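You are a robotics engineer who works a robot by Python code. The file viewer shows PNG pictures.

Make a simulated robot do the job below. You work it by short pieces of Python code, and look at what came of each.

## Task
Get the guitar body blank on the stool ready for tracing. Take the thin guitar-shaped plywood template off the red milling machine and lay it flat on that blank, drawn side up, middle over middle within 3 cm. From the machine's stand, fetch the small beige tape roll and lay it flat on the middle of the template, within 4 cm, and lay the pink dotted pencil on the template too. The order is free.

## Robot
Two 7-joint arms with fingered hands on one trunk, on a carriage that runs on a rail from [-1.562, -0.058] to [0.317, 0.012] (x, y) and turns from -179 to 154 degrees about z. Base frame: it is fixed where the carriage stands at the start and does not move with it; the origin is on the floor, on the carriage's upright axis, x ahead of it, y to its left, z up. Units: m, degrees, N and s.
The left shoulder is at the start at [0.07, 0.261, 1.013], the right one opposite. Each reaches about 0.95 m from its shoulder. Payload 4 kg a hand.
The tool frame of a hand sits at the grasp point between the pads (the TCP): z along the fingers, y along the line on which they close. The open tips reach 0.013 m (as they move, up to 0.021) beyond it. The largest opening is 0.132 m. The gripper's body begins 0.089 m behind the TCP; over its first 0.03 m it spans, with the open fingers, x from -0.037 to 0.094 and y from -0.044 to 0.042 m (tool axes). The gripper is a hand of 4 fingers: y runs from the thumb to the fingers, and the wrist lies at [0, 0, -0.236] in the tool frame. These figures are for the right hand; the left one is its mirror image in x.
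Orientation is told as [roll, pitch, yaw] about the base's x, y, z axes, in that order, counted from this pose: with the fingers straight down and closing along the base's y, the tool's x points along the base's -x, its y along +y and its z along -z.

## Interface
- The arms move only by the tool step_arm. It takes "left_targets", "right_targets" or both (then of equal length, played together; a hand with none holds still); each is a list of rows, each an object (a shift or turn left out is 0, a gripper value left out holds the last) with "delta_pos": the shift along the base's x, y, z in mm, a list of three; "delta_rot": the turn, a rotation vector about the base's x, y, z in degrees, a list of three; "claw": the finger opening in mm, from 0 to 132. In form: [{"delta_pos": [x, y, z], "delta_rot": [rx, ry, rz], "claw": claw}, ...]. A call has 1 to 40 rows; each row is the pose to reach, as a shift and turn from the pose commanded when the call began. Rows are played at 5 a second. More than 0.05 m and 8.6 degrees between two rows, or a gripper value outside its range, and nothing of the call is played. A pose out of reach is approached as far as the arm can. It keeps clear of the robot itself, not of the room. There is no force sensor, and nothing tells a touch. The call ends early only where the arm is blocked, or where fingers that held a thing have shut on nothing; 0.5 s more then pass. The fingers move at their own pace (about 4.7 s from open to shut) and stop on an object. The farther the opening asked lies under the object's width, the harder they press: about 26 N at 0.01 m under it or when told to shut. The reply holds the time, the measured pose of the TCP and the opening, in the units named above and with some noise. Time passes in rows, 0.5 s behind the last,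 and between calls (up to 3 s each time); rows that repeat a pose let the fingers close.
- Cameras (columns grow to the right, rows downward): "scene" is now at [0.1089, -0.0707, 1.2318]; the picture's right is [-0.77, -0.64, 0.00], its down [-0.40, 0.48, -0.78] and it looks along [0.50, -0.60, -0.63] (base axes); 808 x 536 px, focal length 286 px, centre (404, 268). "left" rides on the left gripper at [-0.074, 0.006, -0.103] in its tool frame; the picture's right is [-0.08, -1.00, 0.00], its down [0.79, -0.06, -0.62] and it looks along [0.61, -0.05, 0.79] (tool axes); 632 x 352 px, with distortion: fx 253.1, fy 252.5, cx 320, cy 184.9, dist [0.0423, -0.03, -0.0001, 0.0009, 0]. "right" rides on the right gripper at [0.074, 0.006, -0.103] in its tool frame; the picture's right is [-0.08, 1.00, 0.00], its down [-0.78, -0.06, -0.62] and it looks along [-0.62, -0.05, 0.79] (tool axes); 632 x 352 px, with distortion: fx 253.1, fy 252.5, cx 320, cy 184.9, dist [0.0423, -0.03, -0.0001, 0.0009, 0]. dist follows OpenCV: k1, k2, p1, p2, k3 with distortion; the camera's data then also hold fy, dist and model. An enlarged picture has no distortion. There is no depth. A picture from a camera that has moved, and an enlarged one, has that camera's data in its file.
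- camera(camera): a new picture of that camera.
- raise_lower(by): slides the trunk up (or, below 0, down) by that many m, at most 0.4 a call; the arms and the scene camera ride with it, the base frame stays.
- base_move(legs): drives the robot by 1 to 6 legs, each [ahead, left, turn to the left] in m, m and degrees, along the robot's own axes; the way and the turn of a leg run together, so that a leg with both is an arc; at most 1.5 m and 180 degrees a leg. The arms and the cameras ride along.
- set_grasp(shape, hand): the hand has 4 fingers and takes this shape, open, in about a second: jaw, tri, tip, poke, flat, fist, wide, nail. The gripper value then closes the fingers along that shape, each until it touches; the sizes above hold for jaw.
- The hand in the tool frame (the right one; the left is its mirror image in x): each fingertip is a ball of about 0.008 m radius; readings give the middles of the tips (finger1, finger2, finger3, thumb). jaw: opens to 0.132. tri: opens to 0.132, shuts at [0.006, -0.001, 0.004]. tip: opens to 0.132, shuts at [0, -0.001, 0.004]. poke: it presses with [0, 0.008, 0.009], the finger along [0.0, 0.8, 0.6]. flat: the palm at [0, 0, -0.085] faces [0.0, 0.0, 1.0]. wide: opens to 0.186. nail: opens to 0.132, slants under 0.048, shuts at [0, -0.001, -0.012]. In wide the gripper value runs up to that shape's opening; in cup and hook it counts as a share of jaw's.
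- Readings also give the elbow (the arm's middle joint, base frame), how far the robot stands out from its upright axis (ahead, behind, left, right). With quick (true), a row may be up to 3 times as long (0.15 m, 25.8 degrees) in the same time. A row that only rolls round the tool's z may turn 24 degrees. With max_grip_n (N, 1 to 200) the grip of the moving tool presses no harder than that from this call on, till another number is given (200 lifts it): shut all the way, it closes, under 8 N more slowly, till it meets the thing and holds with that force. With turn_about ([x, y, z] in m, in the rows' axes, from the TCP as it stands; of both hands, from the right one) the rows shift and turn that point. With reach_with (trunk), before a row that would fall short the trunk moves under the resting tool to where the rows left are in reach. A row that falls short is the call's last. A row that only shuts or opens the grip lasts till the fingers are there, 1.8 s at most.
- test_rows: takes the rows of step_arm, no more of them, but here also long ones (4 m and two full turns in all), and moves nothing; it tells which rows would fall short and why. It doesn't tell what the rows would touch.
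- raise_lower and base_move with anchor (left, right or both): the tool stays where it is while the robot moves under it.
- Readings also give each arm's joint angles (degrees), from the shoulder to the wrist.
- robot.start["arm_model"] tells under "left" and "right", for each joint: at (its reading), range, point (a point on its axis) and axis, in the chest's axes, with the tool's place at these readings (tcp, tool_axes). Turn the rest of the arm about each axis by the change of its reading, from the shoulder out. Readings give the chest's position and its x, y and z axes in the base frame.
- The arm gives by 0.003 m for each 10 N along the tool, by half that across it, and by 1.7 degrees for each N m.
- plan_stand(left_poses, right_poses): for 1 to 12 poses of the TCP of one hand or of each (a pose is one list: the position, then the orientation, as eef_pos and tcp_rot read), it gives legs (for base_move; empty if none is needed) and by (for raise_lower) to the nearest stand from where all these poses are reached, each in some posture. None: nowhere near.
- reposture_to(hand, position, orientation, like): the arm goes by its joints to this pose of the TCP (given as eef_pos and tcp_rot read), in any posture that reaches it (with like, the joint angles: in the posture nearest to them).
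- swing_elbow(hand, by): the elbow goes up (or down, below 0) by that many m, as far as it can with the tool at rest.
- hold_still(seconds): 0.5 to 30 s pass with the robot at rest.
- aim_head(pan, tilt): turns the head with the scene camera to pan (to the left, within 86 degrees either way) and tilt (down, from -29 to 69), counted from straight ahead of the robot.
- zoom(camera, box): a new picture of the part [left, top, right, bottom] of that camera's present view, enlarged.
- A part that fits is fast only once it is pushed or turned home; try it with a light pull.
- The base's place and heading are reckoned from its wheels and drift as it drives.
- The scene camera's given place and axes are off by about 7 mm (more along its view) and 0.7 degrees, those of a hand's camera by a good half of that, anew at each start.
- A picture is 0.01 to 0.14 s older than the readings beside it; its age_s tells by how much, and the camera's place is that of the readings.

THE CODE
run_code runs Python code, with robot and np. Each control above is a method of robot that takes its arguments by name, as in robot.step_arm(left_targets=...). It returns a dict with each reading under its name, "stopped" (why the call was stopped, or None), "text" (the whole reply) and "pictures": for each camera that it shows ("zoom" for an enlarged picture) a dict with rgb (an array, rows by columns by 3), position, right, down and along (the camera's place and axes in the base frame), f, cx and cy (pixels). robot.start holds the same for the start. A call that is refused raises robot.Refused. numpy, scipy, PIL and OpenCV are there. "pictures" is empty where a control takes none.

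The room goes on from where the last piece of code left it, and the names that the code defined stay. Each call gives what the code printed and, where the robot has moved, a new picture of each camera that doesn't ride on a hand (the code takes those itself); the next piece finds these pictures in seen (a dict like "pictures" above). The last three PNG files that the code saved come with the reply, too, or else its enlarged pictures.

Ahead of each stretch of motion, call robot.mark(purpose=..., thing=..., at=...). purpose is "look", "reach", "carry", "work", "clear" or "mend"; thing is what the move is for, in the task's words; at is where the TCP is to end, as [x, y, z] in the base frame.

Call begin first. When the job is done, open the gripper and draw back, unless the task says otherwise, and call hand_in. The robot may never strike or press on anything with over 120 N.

Request:
begin()

```text
The code runs in /workdir/runs/start0.
time: 0.0
left_eef_pos: [0.6059, 0.0464, 1.1612]
left_tcp_rot: [0.1, 0.0, 0.1]
left_finger_gap: 0.1319
left_shape: jaw
left_fingertips: [[-0.0228, 0.0735, 0.0045], [0.0002, 0.0744, 0.0047], [0.0236, 0.0737, 0.0049], [-0.0002, -0.0755, 0.0041]]
left_joint angles: [129.5, -3.2, -118.0, 23.5, -47.2, 115.2, -63.5]
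left_elbow: [0.3638, 0.2122, 1.2379]
right_eef_pos: [0.4385, -0.4881, 1.2073]
right_tcp_rot: [-0.1, 0.0, -0.1]
right_finger_gap: 0.1317
right_shape: jaw
right_fingertips: [[0.023, 0.0741, 0.0051], [0.0004, 0.0744, 0.0047], [-0.0229, 0.074, 0.0053], [0.0001, -0.0753, 0.0041]]
right_joint angles: [-5.3, 145.8, 3.6, 64.1, -36.4, 108.0, 78.0]
right_elbow: [0.1283, -0.4705, 1.3175]
trunk travel left (down, up): [-0.491, 0.449]
robot x, y, heading: [0.0002, -0.0021, 0.0]
stands out: [0.707, 1.776, 0.325, 0.596]
chest position: [-0.0009, -0.0002, 1.0132]
chest axes: [[1.0, 0.0, 0.0], [0.0, 1.0, 0.0], [0.0, 0.0, 1.0]]
head pan, tilt: [-50.3, 39.0]
at 0 s; pictures: scene
```

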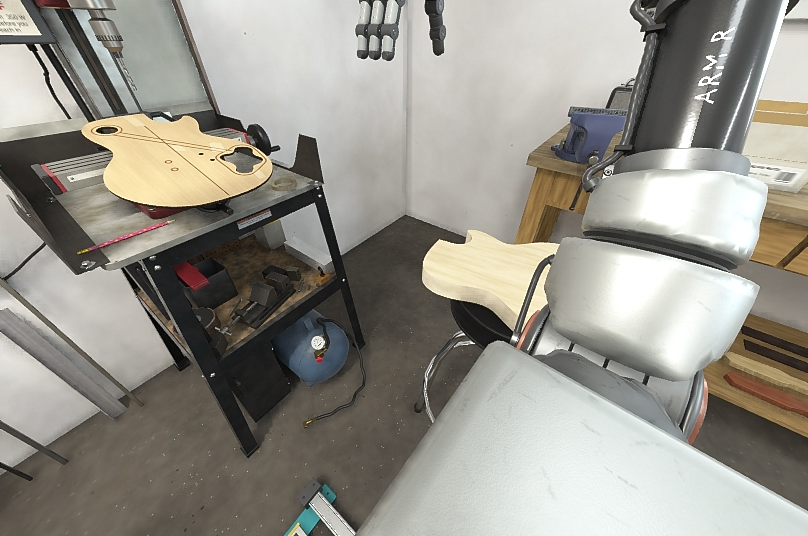

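```python
import json
for k,v in robot.start.items():
    if k not in ('pictures',): print(k, v)
p=robot.start['pictures']['scene']
print({k:v for k,v in p.items() if k!='rgb'})
z1=robot.zoom(camera='scene',box=[0,80,340,300])
z2=robot.zoom(camera='scene',box=[390,200,630,360])
print(z1['text'])
```

```text
stopped None
text time: 0.0
left_eef_pos: [0.6059, 0.0464, 1.1612]
left_tcp_rot: [0.1, 0.0, 0.1]
left_finger_gap: 0.1319
left_shape: jaw
left_fingertips: [[-0.0228, 0.0735, 0.0045], [0.0002, 0.0744, 0.0047], [0.0236, 0.0737, 0.0049], [-0.0002, -0.0755, 0.0041]]
left_joint angles: [129.5, -3.2, -118.0, 23.5, -47.2, 115.2, -63.5]
left_elbow: [0.3638, 0.2122, 1.2379]
right_eef_pos: [0.4385, -0.4881, 1.2073]
right_tcp_rot: [-0.1, 0.0, -0.1]
right_finger_gap: 0.1317
right_shape: jaw
right_fingertips: [[0.023, 0.0741, 0.0051], [0.0004, 0.0744, 0.0047], [-0.0229, 0.074, 0.0053], [0.0001, -0.0753, 0.0041]]
right_joint angles: [-5.3, 145.8, 3.6, 64.1, -36.4, 108.0, 78.0]
right_elbow: [0.1283, -0.4705, 1.3175]
trunk travel left (down, up): [-0.491, 0.449]
robot x, y, heading: [0.0002, -0.0021, 0.0]
stands out: [0.707, 1.776, 0.325, 0.596]
chest position: [-0.0009, -0.0002, 1.0132]
chest axes: [[1.0, 0.0, 0.0], [0.0, 1.0, 0.0], [0.0, 0.0, 1.0]]
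head pan, tilt: [-50.3, 39.0]
time 0.0
left_eef_pos [0.6059, 0.0464, 1.1612]
left_tcp_rot [0.1, 0.0, 0.1]
left_finger_gap 0.1319
left_shape jaw
left_fingertips [[-0.0228, 0.0735, 0.0045], [0.0002, 0.0744, 0.0047], [0.0236, 0.0737, 0.0049], [-0.0002, -0.0755, 0.0041]]
left_joint angles [129.5, -3.2, -118.0, 23.5, -47.2, 115.2, -63.5]
left_elbow [0.3638, 0.2122, 1.2379]
right_eef_pos [0.4385, -0.4881, 1.2073]
right_tcp_rot [-0.1, 0.0, -0.1]
right_finger_gap 0.1317
right_shape jaw
right_fingertips [[0.023, 0.0741, 0.0051], [0.0004, 0.0744, 0.0047], [-0.0229, 0.074, 0.0053], [0.0001, -0.0753, 0.0041]]
right_joint angles [-5.3, 145.8, 3.6, 64.1, -36.4, 108.0, 78.0]
right_elbow [0.1283, -0.4705, 1.3175]
trunk travel left (down, up) [-0.491, 0.449]
robot x, y, heading [0.0002, -0.0021, 0.0]
stands out [0.707, 1.776, 0.325, 0.596]
chest position [-0.0009, -0.0002, 1.0132]
chest axes [[1.0, 0.0, 0.0], [0.0, 1.0, 0.0], [0.0, 0.0, 1.0]]
head pan, tilt [-50.3, 39.0]
arm_model {'left': {'at': [129.51, -3.2, -118.01, 23.47, -47.25, 115.16, -63.51], 'range': [[-66.0, 170.0], [-23.0, 147.0], [-147.0, 147.0], [2.0, 144.0], [-164.0, 164.0], [-115.0, 115.0], [-172.0, 172.0]], 'point': [[0.07, 0.1879, 0.0], [0.07, 0.261, 0.0], [0.1561, 0.2548, 0.071], [0.3652, 0.2126, 0.2244], [0.453, 0.1947, 0.2886], [0.6063, 0.0463, 0.3843], [0.6063, 0.0463, 0.3293]], 'axis': [[0.0, -1.0, 0.0], [-0.6363, 0.0, 0.7715], [-0.7703, 0.0558, -0.6353], [0.5819, 0.4689, -0.6644], [-0.8104, 0.4023, -0.4259], [0.4447, 0.8957, -0.0001], [-0.0007, 0.0004, 1.0]], 'slides': [False, False, False, False, False, False, False], 'tcp': [0.6064, 0.0462, 0.148], 'tool_axes': [[-1.0, -0.0015, -0.0007], [-0.0015, 1.0, -0.0004], [0.0007, -0.0004, -1.0]]}, 'right': {'at': [-5.25, 145.84, 3.55, 64.09, -36.36, 107.96, 77.97], 'range':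 [[-66.0, 170.0], [-23.0, 147.0], [-147.0, 147.0], [2.0, 144.0], [-164.0, 164.0], [-115.0, 115.0], [-172.0, 172.0]], 'point': [[0.07, -0.188, 0.0], [0.07, -0.2611, 0.0], [0.0785, -0.3238, 0.0921], [0.1295, -0.4687, 0.3052], [0.2163, -0.5063, 0.3619], [0.4388, -0.4877, 0.4313], [0.4388, -0.4877, 0.3763]], 'axis': [[0.0, -1.0, 0.0], [-0.9958, 0.0, 0.0915], [0.0757, -0.5616, 0.824], [-0.0104, 0.8258, 0.5638], [0.93, -0.1992, 0.309], [0.2095, 0.9778, 0.0], [0.0006, -0.0001, -1.0]], 'slides': [False, False, False, False, False, False, False], 'tcp': [0.4389, -0.4878, 0.195], 'tool_axes': [[-1.0, 0.001, -0.0006], [0.001, 1.0, -0.0001], [0.0006, -0.0001, -1.0]]}}
{'position': array([ 0.1089, -0.0707,  1.2318]), 'right': array([-0.7691, -0.6392,  0.    ]), 'down': array([-0.4021,  0.4838, -0.7773]), 'along': array([ 0.4969, -0.5978, -0.6291]), 'f': 285.6, 'cx': 404.0, 'cy': 268.0, 'age_s': 0.045}
2.38 times; it has an f, cx and cy of its own
at 0 s; pictures: 002_zoom.png, 003_zoom.png
```

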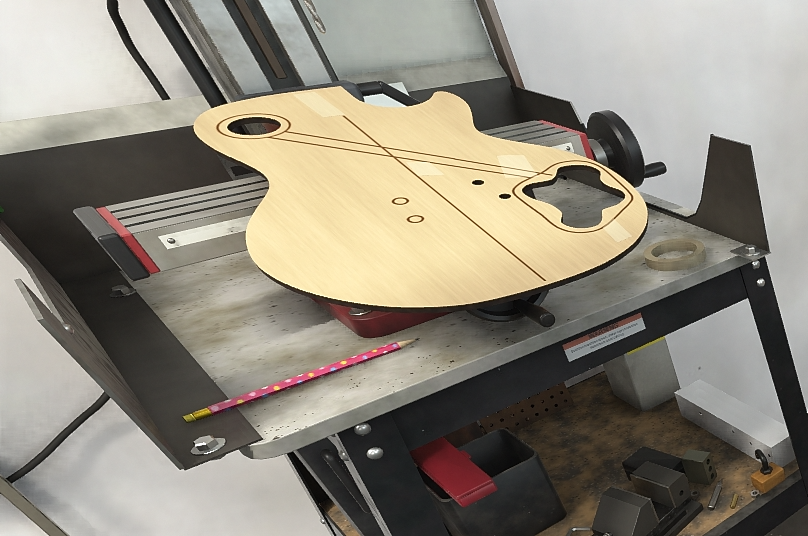

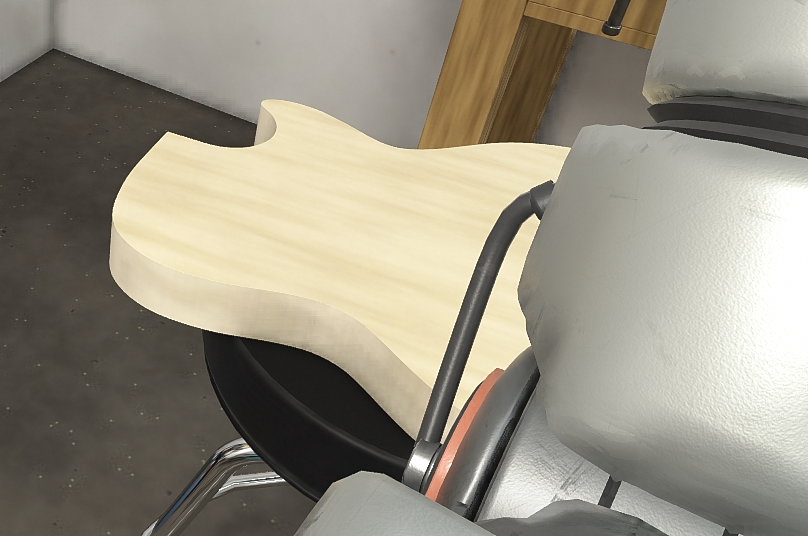

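```python
from PIL import Image
import cv2
S0=robot.start['pictures']['scene']
Z1=z1['pictures']['zoom']; Z2=z2['pictures']['zoom']
def cam(c):
    r=robot.camera(camera=c); return r['pictures'][c]
def save(p,name,scale=1):
    im=Image.fromarray(np.asarray(p['rgb'] if isinstance(p,dict) else p).astype(np.uint8))
    if scale!=1: im=im.resize((int(im.width*scale),int(im.height*scale)),Image.LANCZOS)
    im.save(name)
L0=cam('left'); R0=cam('right')
for p in (L0,R0): print({k:v for k,v in p.items() if k!='rgb'})
save(L0,'l0.png',2); save(R0,'r0.png',2)
```

```text
{'position': array([0.6802, 0.0524, 1.2653]), 'right': array([ 0.0788, -0.9969, -0.    ]), 'down': array([-0.7854, -0.0621,  0.6158]), 'along': array([-0.6139, -0.0485, -0.7878]), 'f': 253.1, 'cx': 320.0, 'cy': 184.9, 'fy': 252.5, 'dist': array([ 0.0423, -0.03  , -0.0001,  0.0009,  0.    ]), 'model': 'radial', 'age_s': 0.044}
{'position': array([ 0.3652, -0.4821,  1.311 ]), 'right': array([7.830e-02, 9.969e-01, 7.000e-04]), 'down': array([ 0.7832, -0.0619,  0.6186]), 'along': array([ 0.6168, -0.0479, -0.7857]), 'f': 253.1, 'cx': 320.0, 'cy': 184.9, 'fy': 252.5, 'dist': array([ 0.0423, -0.03  , -0.0001,  0.0009,  0.    ]), 'model': 'radial', 'age_s': 0.026}
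at 0 s; pictures: l0.png, r0.png
```

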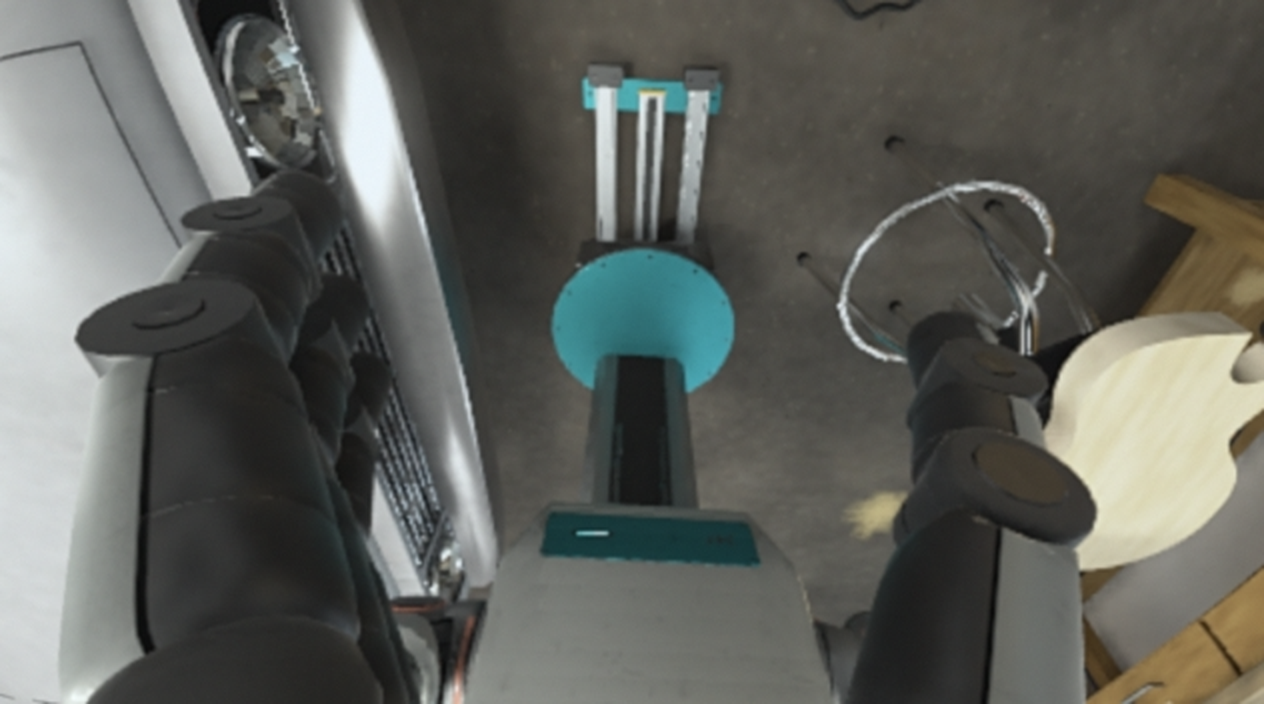

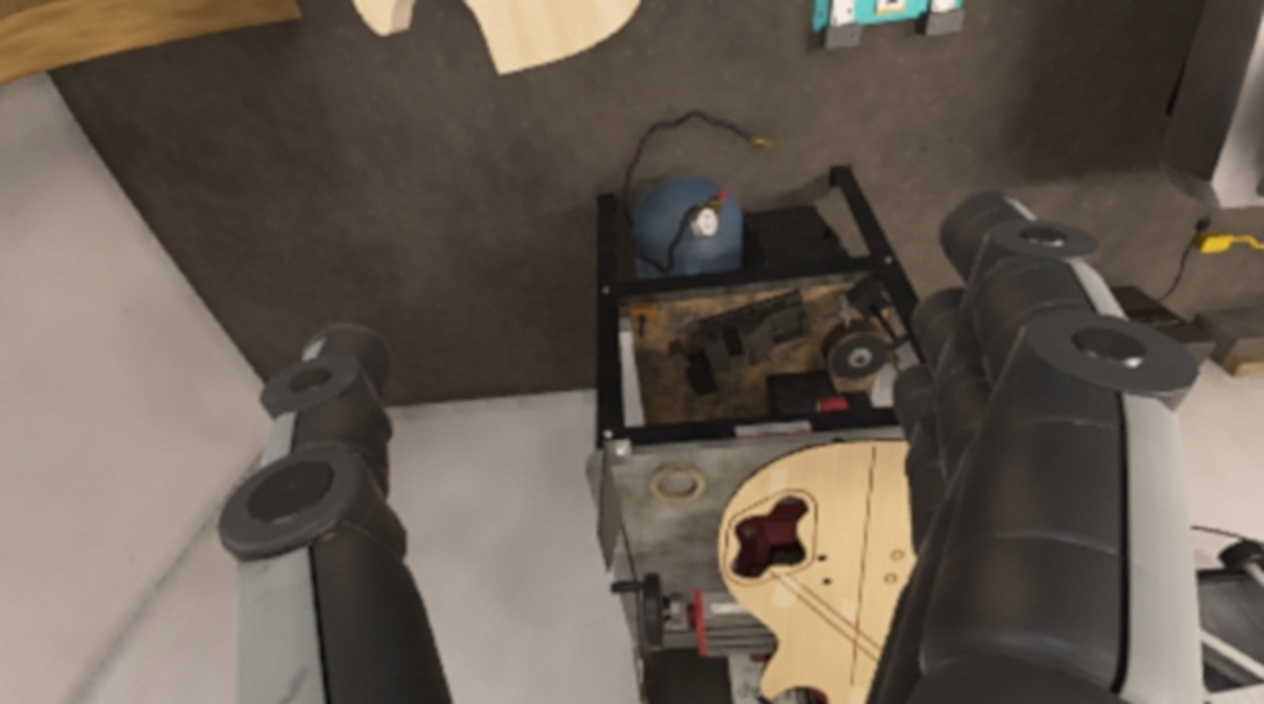

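```python
def zoom(c,box):
    return robot.zoom(camera=c,box=box)['pictures']['zoom']
RZ=zoom('right',[280,195,500,352]); LZ=zoom('left',[480,130,632,300]); RZb=zoom('right',[160,0,340,80])
for p in (RZ,LZ,RZb): print({k:v for k,v in p.items() if k!='rgb'},p['rgb'].shape)
save(RZ,'rz.png',2); save(LZ,'lz.png',2); save(RZb,'rzb.png',2)
```

```text
{'position': array([ 0.3652, -0.4821,  1.311 ]), 'right': array([7.830e-02, 9.969e-01, 7.000e-04]), 'down': array([ 0.7832, -0.0619,  0.6186]), 'along': array([ 0.6168, -0.0479, -0.7857]), 'f': 571.8, 'cx': 160.9, 'cy': -22.6, 'age_s': 0.026} (351, 632, 3)
{'position': array([0.6802, 0.0524, 1.2653]), 'right': array([ 0.0788, -0.9969, -0.    ]), 'down': array([-0.7854, -0.0621,  0.6158]), 'along': array([-0.6139, -0.0485, -0.7878]), 'f': 513.9, 'cx': -166.0, 'cy': 112.3, 'age_s': 0.044} (351, 632, 3)
{'position': array([ 0.3652, -0.4821,  1.311 ]), 'right': array([7.830e-02, 9.969e-01, 7.000e-04]), 'down': array([ 0.7832, -0.0619,  0.6186]), 'along': array([ 0.6168, -0.0479, -0.7857]), 'f': 899.1, 'cx': 561.6, 'cy': 684.9, 'age_s': 0.026} (351, 632, 3)
at 0 s; pictures: rz.png, lz.png, rzb.png
```

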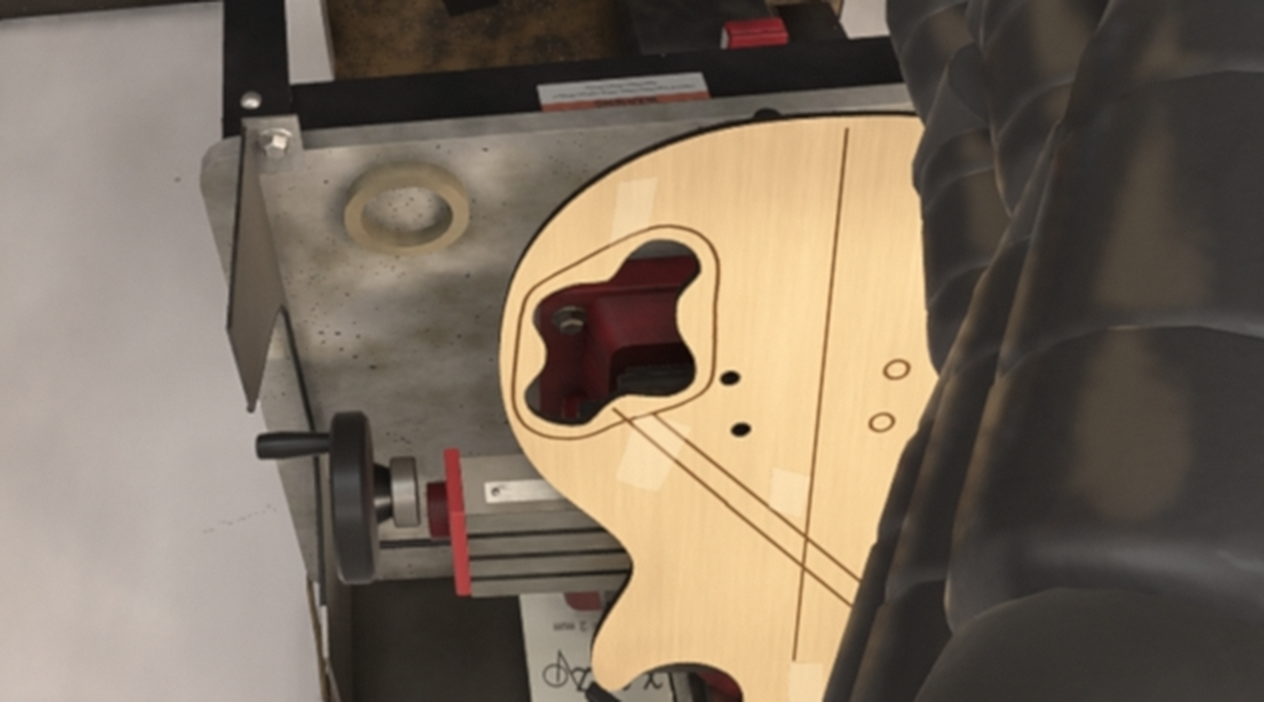

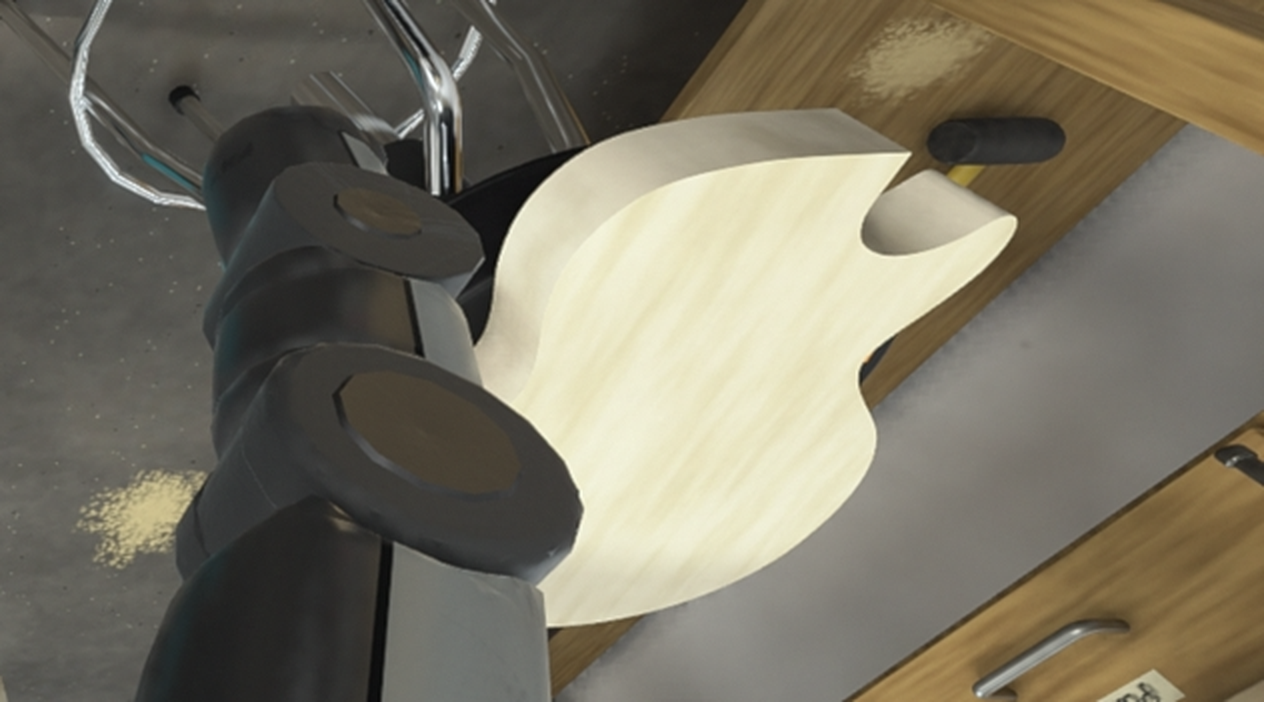

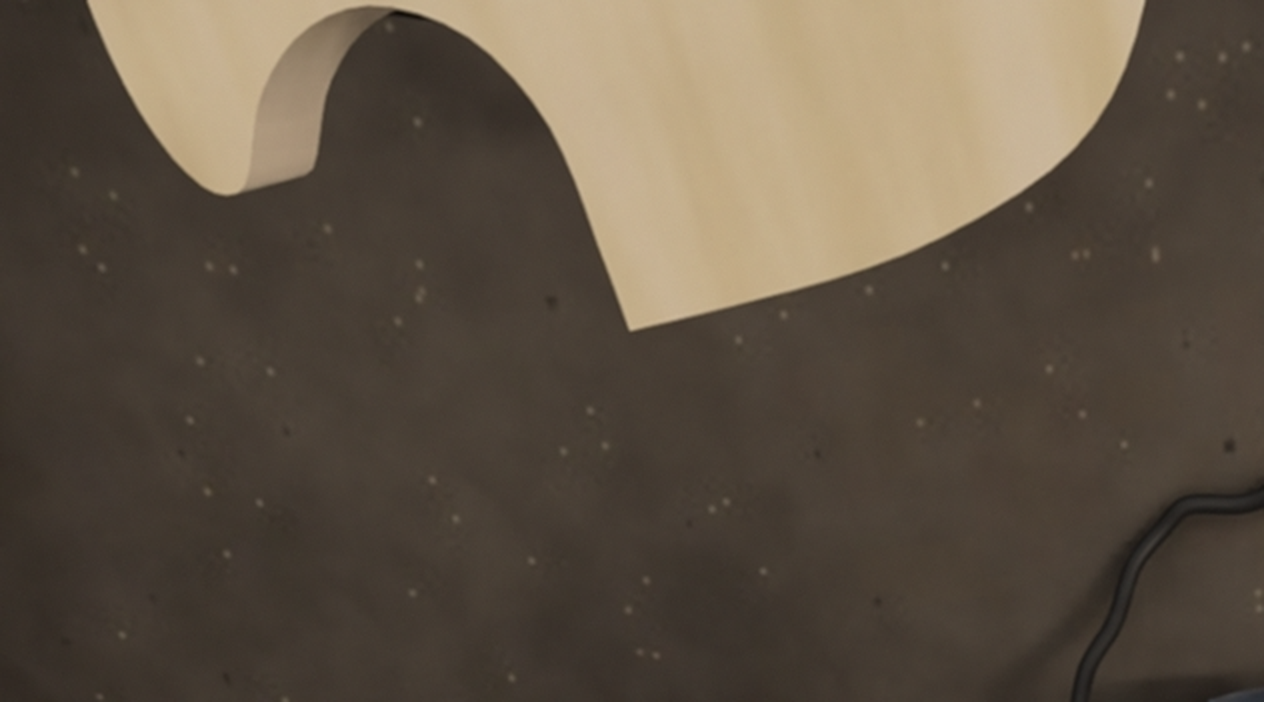

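```python
np.set_printoptions(precision=4,suppress=True,linewidth=160)
def ray(p,u,v):
    if 'dist' in p and p.get('dist') is not None:
        K=np.array([[p['f'],0,p['cx']],[0,p.get('fy',p['f']),p['cy']],[0,0,1]])
        x,y=cv2.undistortPoints(np.array([[[u,v]]],float),K,np.array(p['dist']))[0,0]
    else:
        x=(u-p['cx'])/p['f']; y=(v-p['cy'])/p['f']
    d=x*np.array(p['right'])+y*np.array(p['down'])+np.array(p['along'])
    return np.array(p['position']),d/np.linalg.norm(d)
def tri(*obs):
    A=np.zeros((3,3));b=np.zeros(3);rs=[ray(*o) for o in obs]
    for o,d in rs:
        M=np.eye(3)-np.outer(d,d);A+=M;b+=M@o
    X=np.linalg.solve(A,b)
    return X,np.array([np.linalg.norm(np.cross(X-o,d)) for o,d in rs])
def onz(p,u,v,z):
    o,d=ray(p,u,v);return o+d*(z-o[2])/d[2]
def proj(p,X):
    X=np.asarray(X,float);d=X-np.array(p['position'])
    z=d@np.array(p['along']);x=d@np.array(p['right'])/z;y=d@np.array(p['down'])/z
    if 'dist' in p and p.get('dist') is not None:
        k1,k2,p1,p2,k3=p['dist'];r2=x*x+y*y;g=1+k1*r2+k2*r2*r2+k3*r2**3
        x,y=x*g+2*p1*x*y+p2*(r2+2*x*x),y*g+p1*(r2+2*y*y)+2*p2*x*y
    return np.stack([p['cx']+p['f']*x,p['cy']+p.get('fy',p['f'])*y],-1)
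pairs={'hole1':((505,196),(730,378)),'hole2':((478,182.5),(740,429)),'circ1':((415.5,219),(896,369)),'circ2':((400,201),(881,422)),
'lineend':((545,279),(847,129)),'linetop':((344,116),(794,660)),'bolt':((751,249),(275,143)),'tape':((674,250),(407,214)),'rivet':((757,264),(251,100)),
'labelR':((641,313),(540,110)),'labelL':((563,347),(709,98)),'guardtop1':((751,146),(229,330)),'guardtop2':((712,134),(251,411)),'handle':((665,167),(258,446))}
for k,(a,b) in pairs.items(): print(k,*tri((Z1,*a),(RZ,b[0]/2,b[1]/2)))
print('blank corner',*tri((Z2,167,132),(LZ,910/2,153/2),(RZb,630/2,331/2)))
print('blank corner',*tri((Z2,167,132),(LZ,910/2,153/2)))
print('blank corner',*tri((LZ,910/2,153/2),(RZb,630/2,331/2)))
print('blank corner',*tri((Z2,167,132),(RZb,630/2,331/2)))
print('horn',*tri((Z2,265,100),(LZ,1016/2,219/2),(RZb,228/2,195/2)))
```

```text
hole1 [ 0.9049 -0.3153  0.9969] [0.007 0.007]
hole2 [ 0.9409 -0.3072  1.0046] [0.0073 0.0073]
circ1 [ 0.9039 -0.2338  0.9965] [0.0068 0.0068]
circ2 [ 0.9396 -0.2362  1.0046] [0.0071 0.0071]
lineend [ 0.7601 -0.2758  0.9647] [0.0062 0.0062]
linetop [ 1.1243 -0.2616  1.0478] [0.0077 0.0077]
bolt [ 0.8303 -0.5392  0.8916] [0.0079 0.0079]
tape [ 0.8911 -0.4701  0.8955] [0.0079 0.0079]
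rivet [ 0.8294 -0.5493  0.866 ] [0.0142 0.0142]
labelR [ 0.8544 -0.3905  0.8544] [0.0071 0.0071]
labelL [ 0.8526 -0.2951  0.8525] [0.0059 0.0059]
guardtop1 [ 0.8194 -0.5567  1.0119] [0.0059 0.0059]
guardtop2 [ 0.8894 -0.5541  1.0129] [0.0075 0.0075]
handle [ 1.057  -0.5727  0.9397] [0.0078 0.0078]
blank corner [ 0.4317 -0.6042  0.8266] [0.0022 0.0043 0.006 ]
blank corner [ 0.4352 -0.6062  0.826 ] [0.001 0.001]
blank corner [ 0.4304 -0.6062  0.8246] [0.005 0.005]
blank corner [ 0.428  -0.6003  0.8306] [0.0033 0.0033]
horn [ 0.3973 -0.689   0.8296] [0.0004 0.0059 0.006 ]
at 0 s; pictures: none, as the robot has not moved
```

```python
Za=zoom('scene',[60,80,220,186]); Zb=zoom('scene',[120,150,280,256]); Zc=zoom('scene',[200,110,340,203])
save(Za,'a.png',1.5);save(Zb,'b.png',1.5);save(Zc,'c.png',1.5)
```

```text
at 0 s; pictures: a.png, b.png, c.png
```

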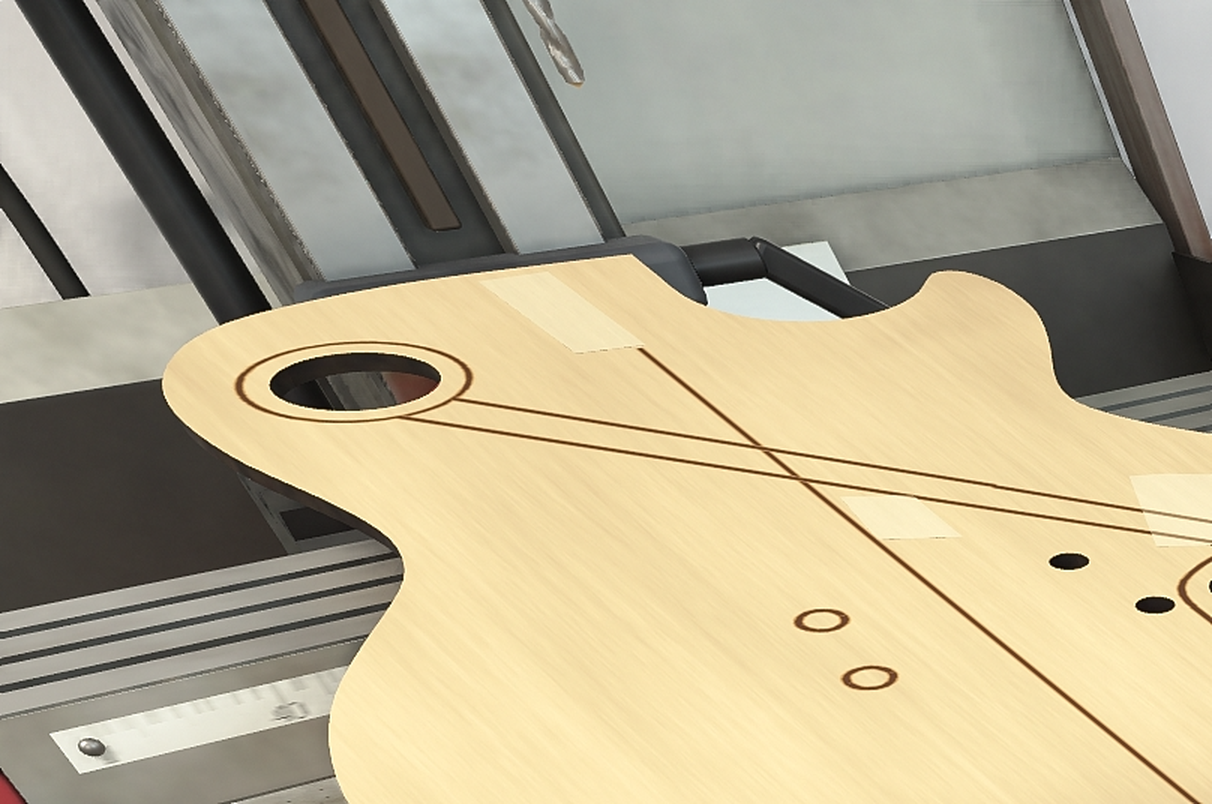

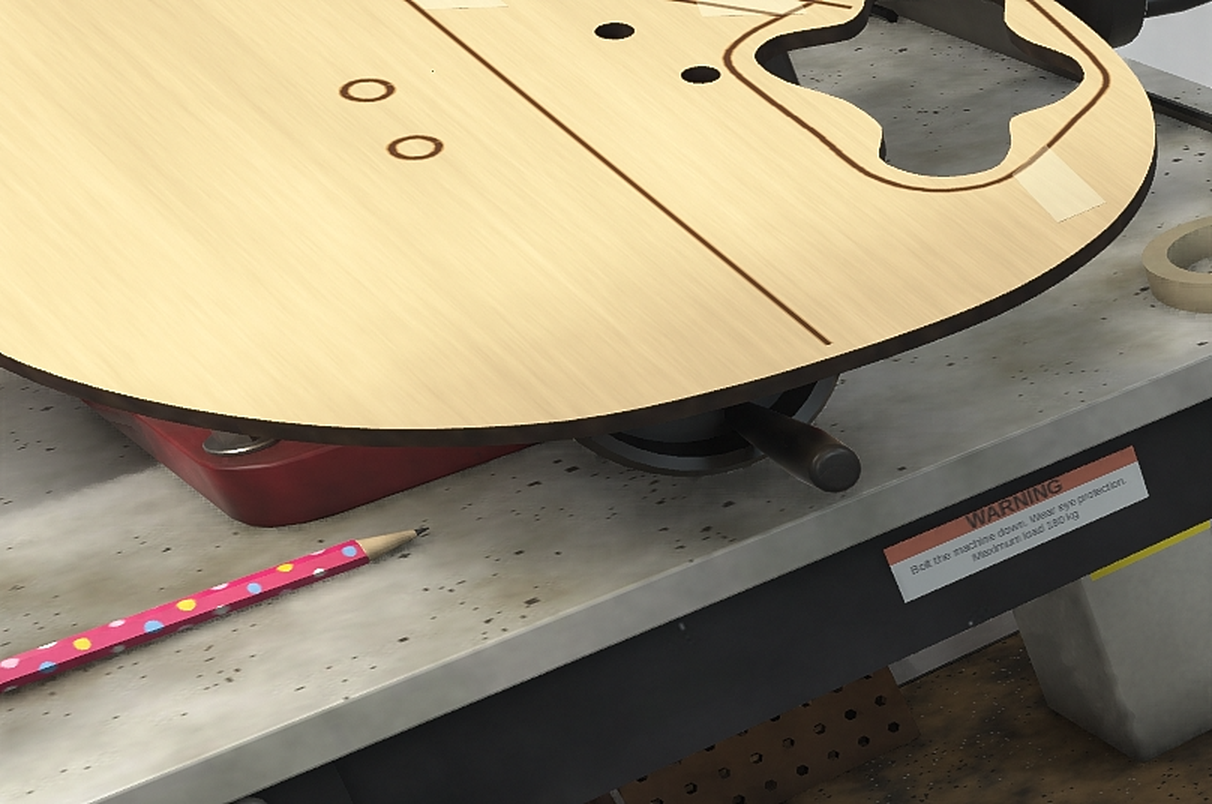

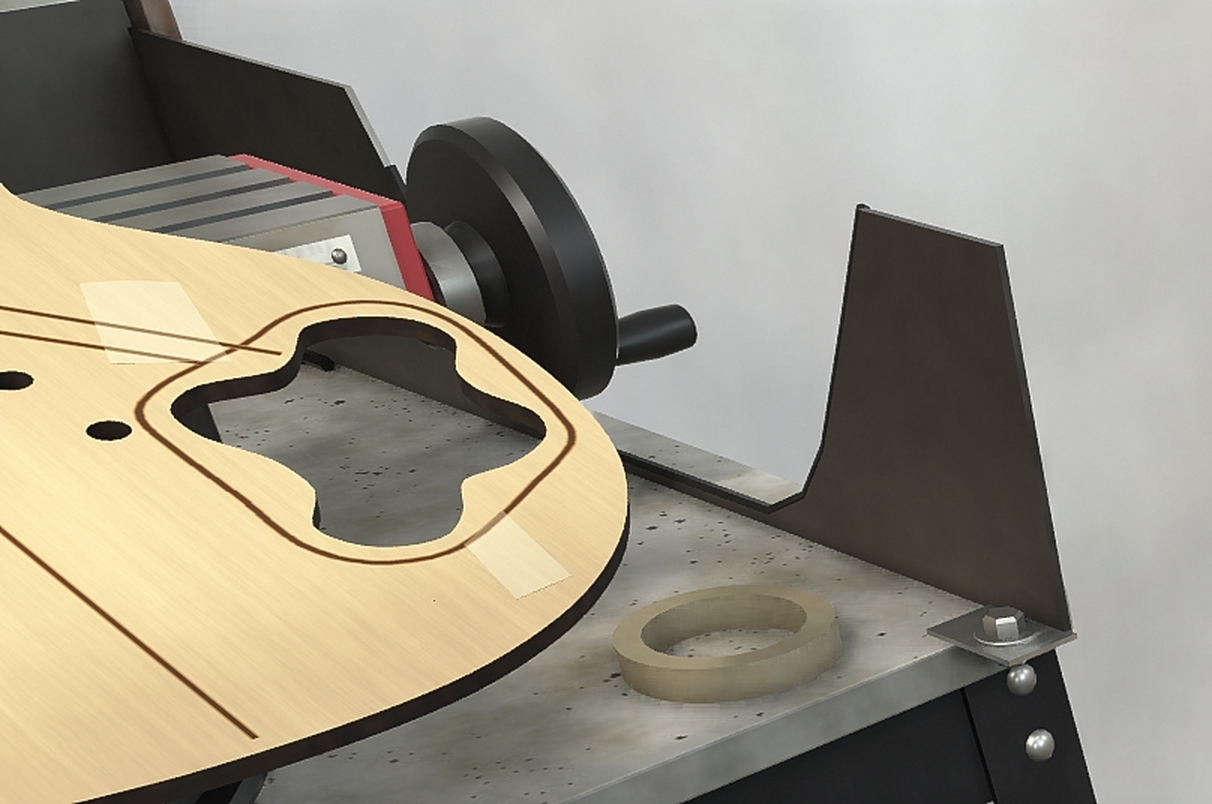

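```python
Zh=zoom('scene',[335,0,470,90]); Zp=zoom('scene',[0,170,200,303]); Zd=zoom('scene',[0,0,260,172])
save(Zh,'a.png',1.5);save(Zp,'b.png',1.5);save(Zd,'c.png',1.5)
```

```text
at 0 s; pictures: a.png, b.png, c.png
```

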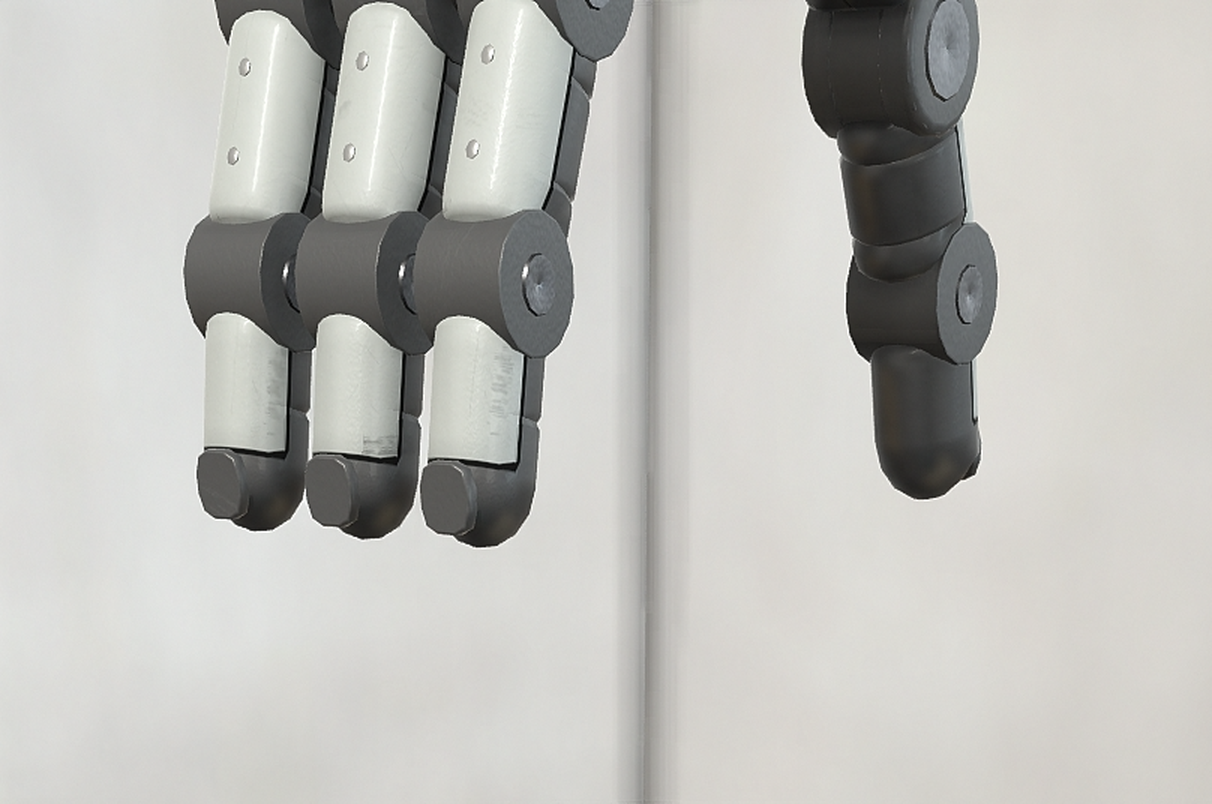

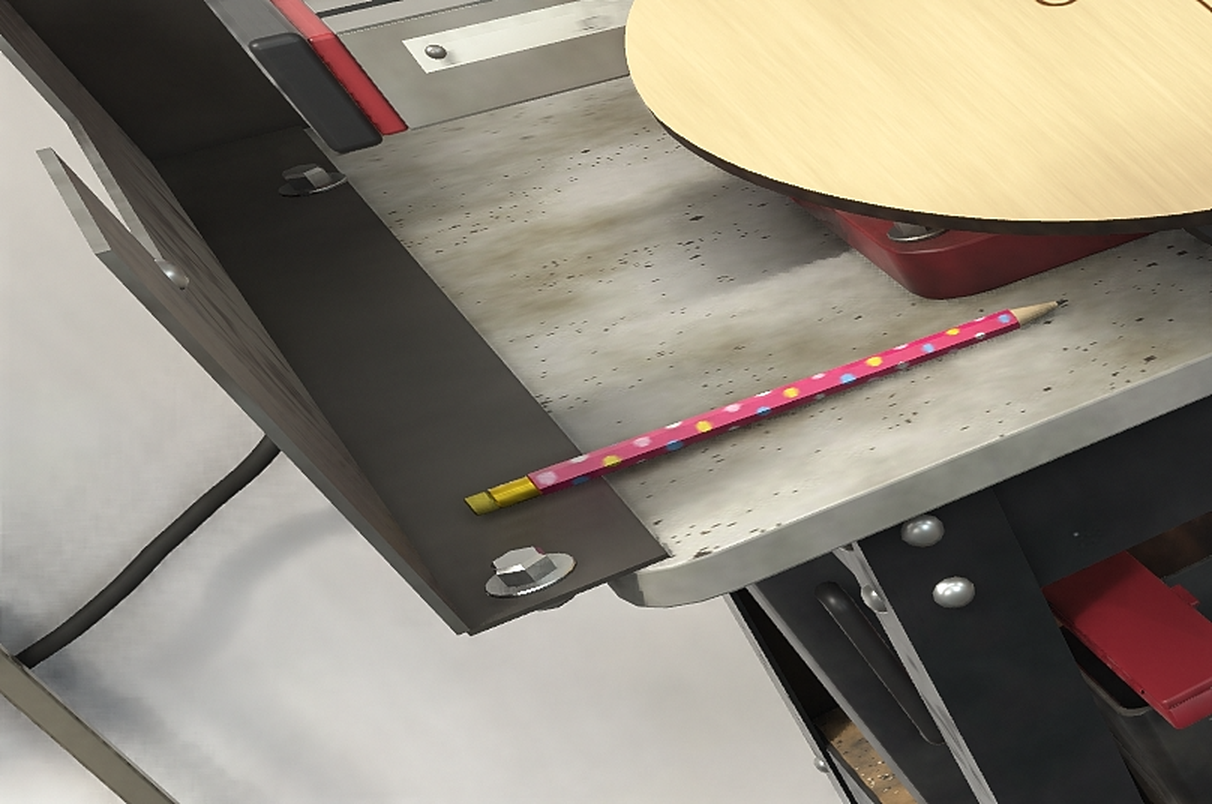

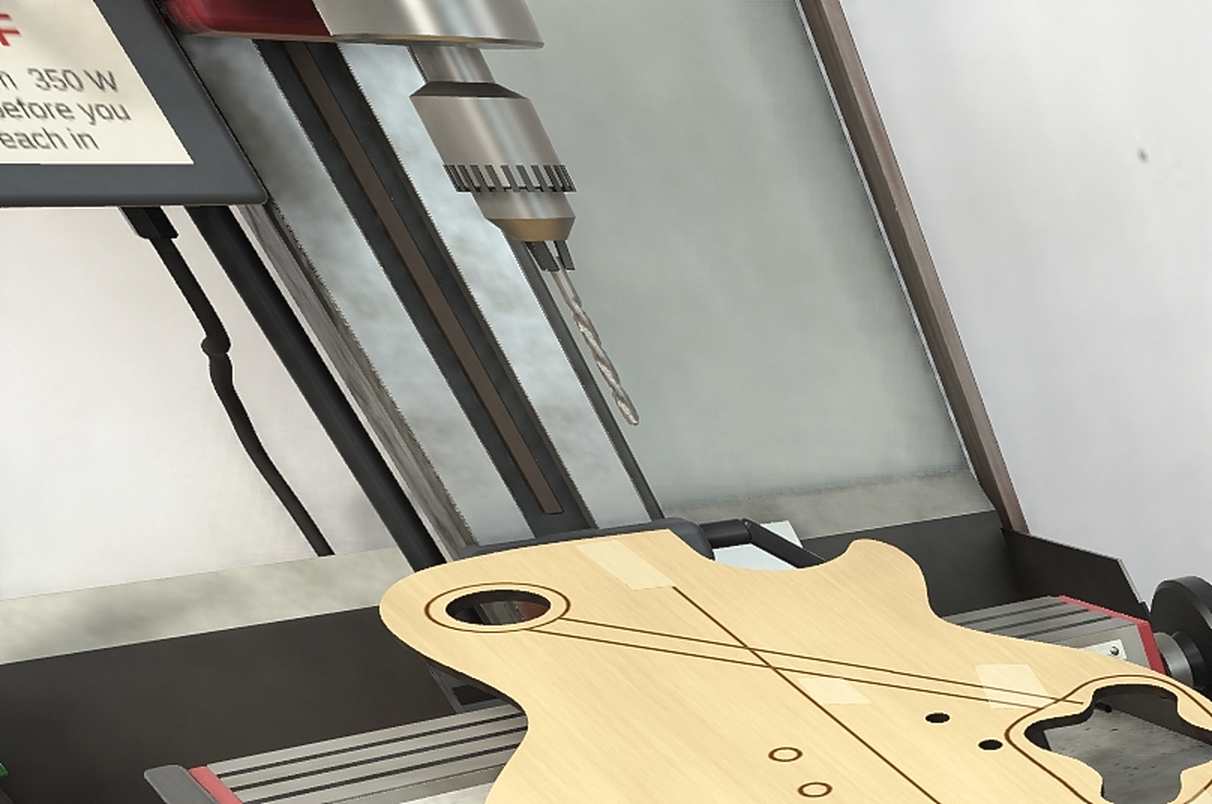

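```python
from scipy.spatial.transform import Rotation as Rot
R00=np.diag([-1.,1,-1])
def Rof(rpy): return Rot.from_euler('xyz',rpy,degrees=True).as_matrix()@R00
def rpyof(R): return Rot.from_matrix(R@R00.T).as_euler('xyz',degrees=True)
def tips(st,h): return np.array(st[h+'_eef_pos'])+np.array(st[h+'_fingertips'])@Rof(st[h+'_tcp_rot']).T
st=robot.start
def circ(p,C,r,n=60):
    d=C-p['position'];D=np.linalg.norm(d);d=d/D
    a=np.cross(d,[0.3,0.5,0.8]);a/=np.linalg.norm(a);b=np.cross(d,a)
    t=np.linspace(0,2*np.pi,n)[:,None];rr=r/np.sqrt(1-r*r/D/D)
    return proj(p,C+rr*(np.cos(t)*a+np.sin(t)*b))
def overlay(p,curves,name,scale=2,pts=()):
    im=cv2.resize(np.asarray(p['rgb']).astype(np.uint8),None,fx=scale,fy=scale,interpolation=cv2.INTER_CUBIC)
    cols=[(255,0,0),(0,200,0),(0,80,255),(255,0,255),(0,220,220)]
    for i,c in enumerate(curves): cv2.polylines(im,[np.round(np.clip(c,-9999,9999)*scale*16).astype(np.int32)],False,cols[i%5],1,cv2.LINE_AA,4)
    for q in pts: cv2.drawMarker(im,tuple(int(round(x*scale)) for x in q),(255,0,0),cv2.MARKER_CROSS,12,1)
    if name: Image.fromarray(im).save(name)
    return im
RT=zoom('right',[125,145,225,200]); RF=zoom('right',[445,85,555,146]); LT=zoom('left',[425,140,525,195]); LF=zoom('left',[85,72,195,133])
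ims=[overlay(p,[circ(p,C,0.008) for C in tips(st,h)],None,1) for p,h in ((RT,'right'),(RF,'right'),(LT,'left'),(LF,'left'))]
big=np.vstack([np.hstack(ims[:2]),np.hstack(ims[2:])])
big=(255*(big/255.)**0.55).astype(np.uint8)
save(big,'a.png')
overlay(Zh,[circ(Zh,C,0.008) for C in tips(st,'right')],'b.png',1.5);
```

```text
at 0 s; pictures: a.png, b.png
```

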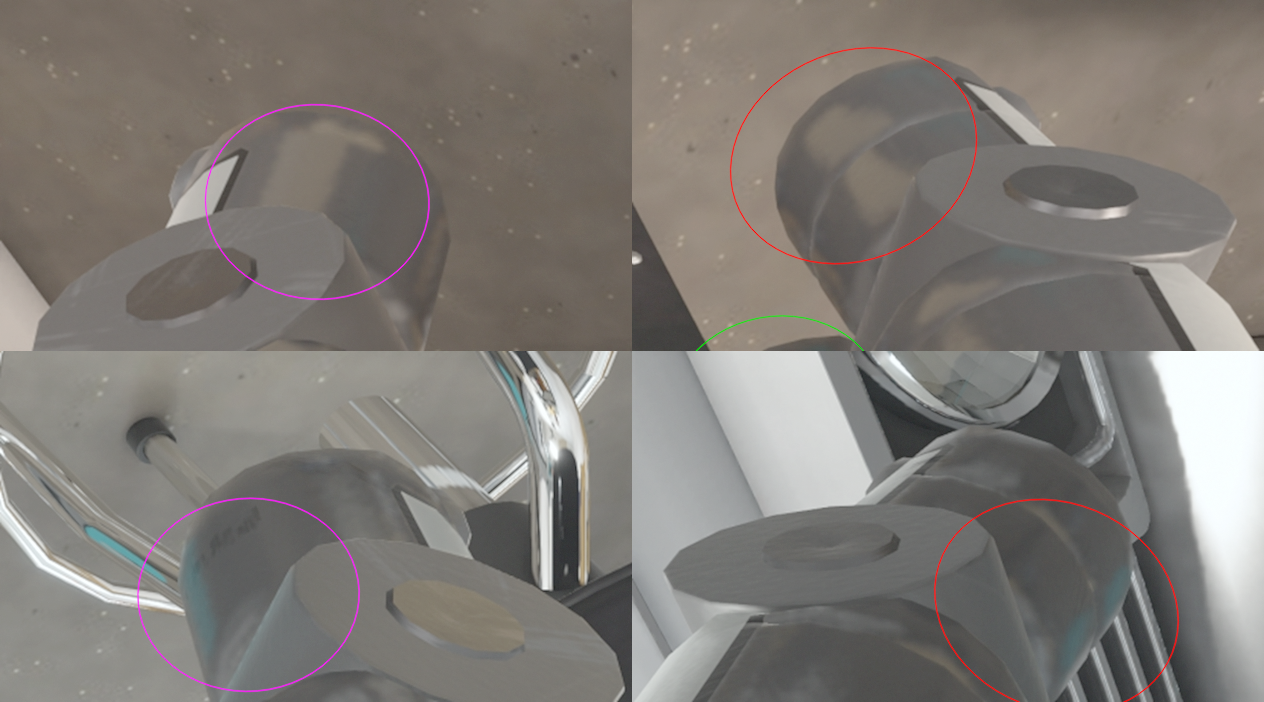

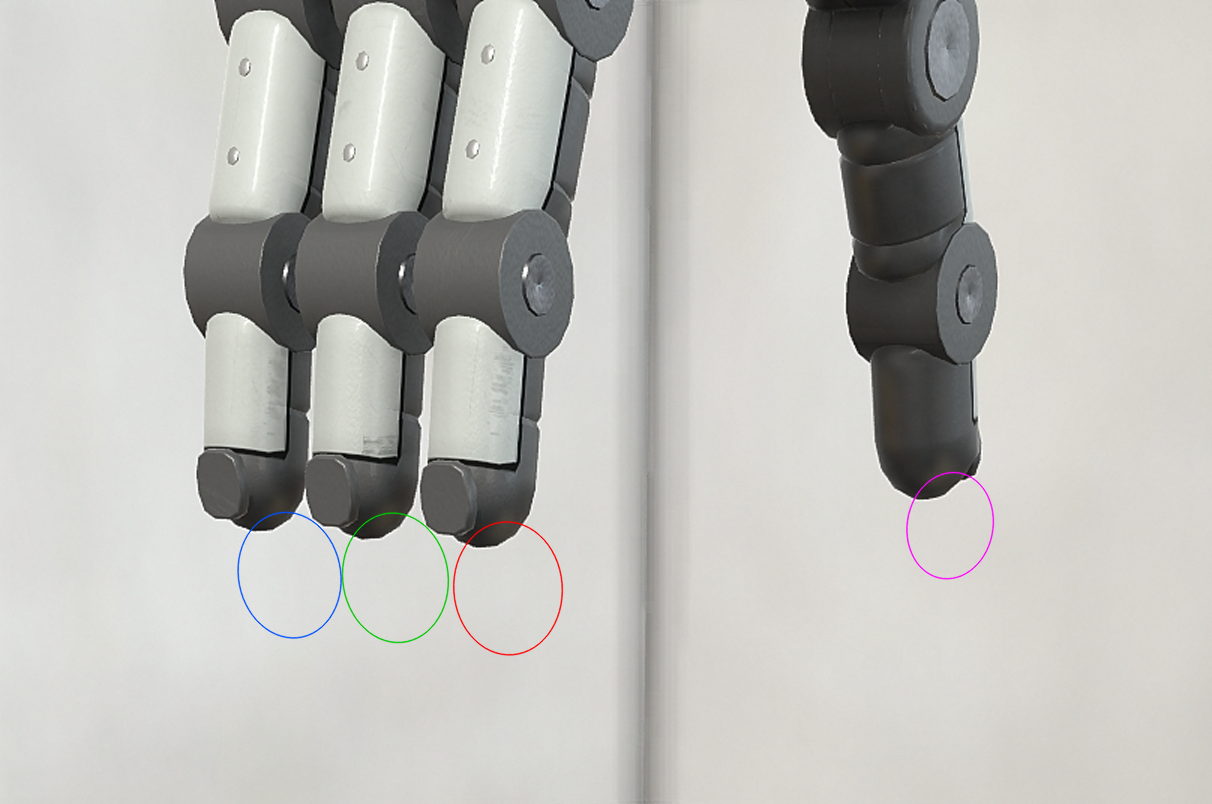

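```python
from scipy.optimize import least_squares
for p in (S0,Z1,Z2,Za,Zb,Zc,Zh,Zp,Zd): p['cam']='scene'
for p in (R0,RZ,RZb,RT,RF): p['cam']='right'
for p in (L0,LZ,LT,LF): p['cam']='left'
def zoom(c,box):
    p=robot.zoom(camera=c,box=[int(b) for b in box])['pictures']['zoom'];p['cam']=c;return p
def cam(c):
    p=robot.camera(camera=c)['pictures'][c];p['cam']=c;return p
MC={c:np.zeros(6) for c in ('scene','left','right')}
def fix(p,M=None):
    m=(M or MC)[p['cam']]
    A=np.stack([p['right'],p['down'],p['along']],1)
    q=dict(p);q['position']=p['position']+A@m[:3]
    B=A@Rot.from_rotvec(m[3:]).as_matrix()
    q['right'],q['down'],q['along']=B.T
    return q
RF_,RT_=0.0083,0.0093
tr,tl=tips(st,'right'),tips(st,'left')
SIL=[]
def addsil(p,C,r,pts,s=1,off=(0,0)):
    for u,v in pts: SIL.append((p,C,r,(u-off[0])/s,(v-off[1])/s))
addsil(Zh,tr[0],RF_,[(534,500),(527,523),(512,539),(498,545),(480,547),(462,543)],1.5)
addsil(Zh,tr[1],RF_,[(414,500),(405,522),(392,533),(370,539),(352,535)],1.5)
addsil(Zh,tr[2],RF_,[(302,495),(293,517),(278,527),(260,530),(243,527)],1.5)
addsil(Zh,tr[3],RT_,[(877,460),(884,478),(897,492),(921,499),(940,495),(955,485)],1.5)
addsil(RT,tr[3],RT_,[(240,124),(280,110),(330,107),(375,120),(412,148),(437,188),(449,235)])
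addsil(RF,tr[0],RF_,[(776,190),(779,152),(795,118),(825,90),(865,68),(900,59),(935,57),(970,67)],1,(632,0))
addsil(LT,tl[3],RT_,[(180,580),(187,540),(210,497),(245,467),(290,452),(340,448),(385,456)],1,(0,351))
addsil(LF,tl[0],RF_,[(940,437),(975,425),(1010,428),(1050,440),(1090,463),(1117,492),(1131,527),(1133,565)],1,(632,351))
FE={}
for k,(a,b) in pairs.items():
    if k not in('rivet','tape','handle','guardtop2'): FE[k]=[(Z1,*a),(RZ,b[0]/2,b[1]/2)]
FE['bcorner']=[(Z2,167,132),(LZ,910/2,153/2),(RZb,630/2,331/2)]
FE['rivet']=[(Zc,1040/1.5,745/1.5),(RZ,251/2,101/2)]
def ba(x0=None,verbose=True):
    names=list(MC)
    def res(x):
        M={c:x[6*i:6*i+6] for i,c in enumerate(names)};out=[];cache={}
        def F(p):
            if id(p) not in cache: cache[id(p)]=fix(p,M)
            return cache[id(p)]
        for c in names:
            s=1 if c=='scene' else .6
            out+=list(M[c][:3]/(s*np.array([.005,.005,.008])))+list(M[c][3:]/np.radians(.6*s))
        for p,C,r,u,v in SIL:
            o,d=ray(F(p),u,v);out.append((np.linalg.norm(np.cross(C-o,d))-r)/0.001)
        for k,ob in FE.items():
            obs=[(F(p),u,v) for p,u,v in ob];X,_=tri(*obs)
            for ob_ in obs:
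                o,d=ray(*ob_);out+=list(np.cross(X-o,d)/(0.0005+0.0015*np.linalg.norm(X-o)))
        return np.array(out)
    if x0 is None: x0=np.concatenate([MC[c] for c in names])
    r=least_squares(res,x0,x_scale=0.005)
    for i,c in enumerate(names):
        MC[c]=r.x[6*i:6*i+6]
        print(c,MC[c][:3]*1000,np.degrees(MC[c][3:]))
    print('cost',r.cost)
    if verbose:
        for k,ob in FE.items(): print(k,*tri(*[(fix(p),u,v) for p,u,v in ob]))
x0=np.zeros(18);x0[1]=0.008;x0[2]=0.006;x0[3]=-0.008
ba(x0)
ims=[overlay(p,[circ(fix(p),C,r) for C,r in zip(tips(st,h),[RF_]*3+[RT_])],None,1) for p,h in ((RT,'right'),(RF,'right'),(LT,'left'),(LF,'left'))]
big=np.vstack([np.hstack(ims[:2]),np.hstack(ims[2:])]);save((255*(big/255.)**0.55).astype(np.uint8),'a.png')
overlay(Zh,[circ(fix(Zh),C,r) for C,r in zip(tr,[RF_]*3+[RT_])],'b.png',1.5);
```

```text
scene [-0.853   7.2492  8.1973] [-0.2792  0.7148  0.038 ]
left [-0.1647  2.12    7.8256] [ 0.0071 -0.3353 -0.1577]
right [-1.5549 -1.7004  3.3345] [ 0.1495 -0.0615 -0.0977]
cost 8.16502185534725
hole1 [ 0.901  -0.3204  0.9863] [0. 0.]
hole2 [ 0.9362 -0.3124  0.9941] [0.0001 0.0001]
circ1 [ 0.8994 -0.2391  0.9861] [0. 0.]
circ2 [ 0.9345 -0.2418  0.9942] [0.0001 0.0001]
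lineend [ 0.7579 -0.28    0.9541] [0.0001 0.0001]
linetop [ 1.1144 -0.2682  1.0373] [0.0002 0.0002]
bolt [ 0.831  -0.5456  0.8778] [0.0011 0.0011]
labelR [ 0.8525 -0.3955  0.8423] [0.0004 0.0004]
labelL [ 0.8496 -0.2999  0.8415] [0.0007 0.0007]
guardtop1 [ 0.8198 -0.5627  0.9996] [0.001 0.001]
bcorner [ 0.4262 -0.6075  0.8148] [0.0006 0.0006 0.0001]
rivet [ 0.8551 -0.5654  0.8189] [0.0003 0.0003]
at 0 s; pictures: a.png, b.png
```

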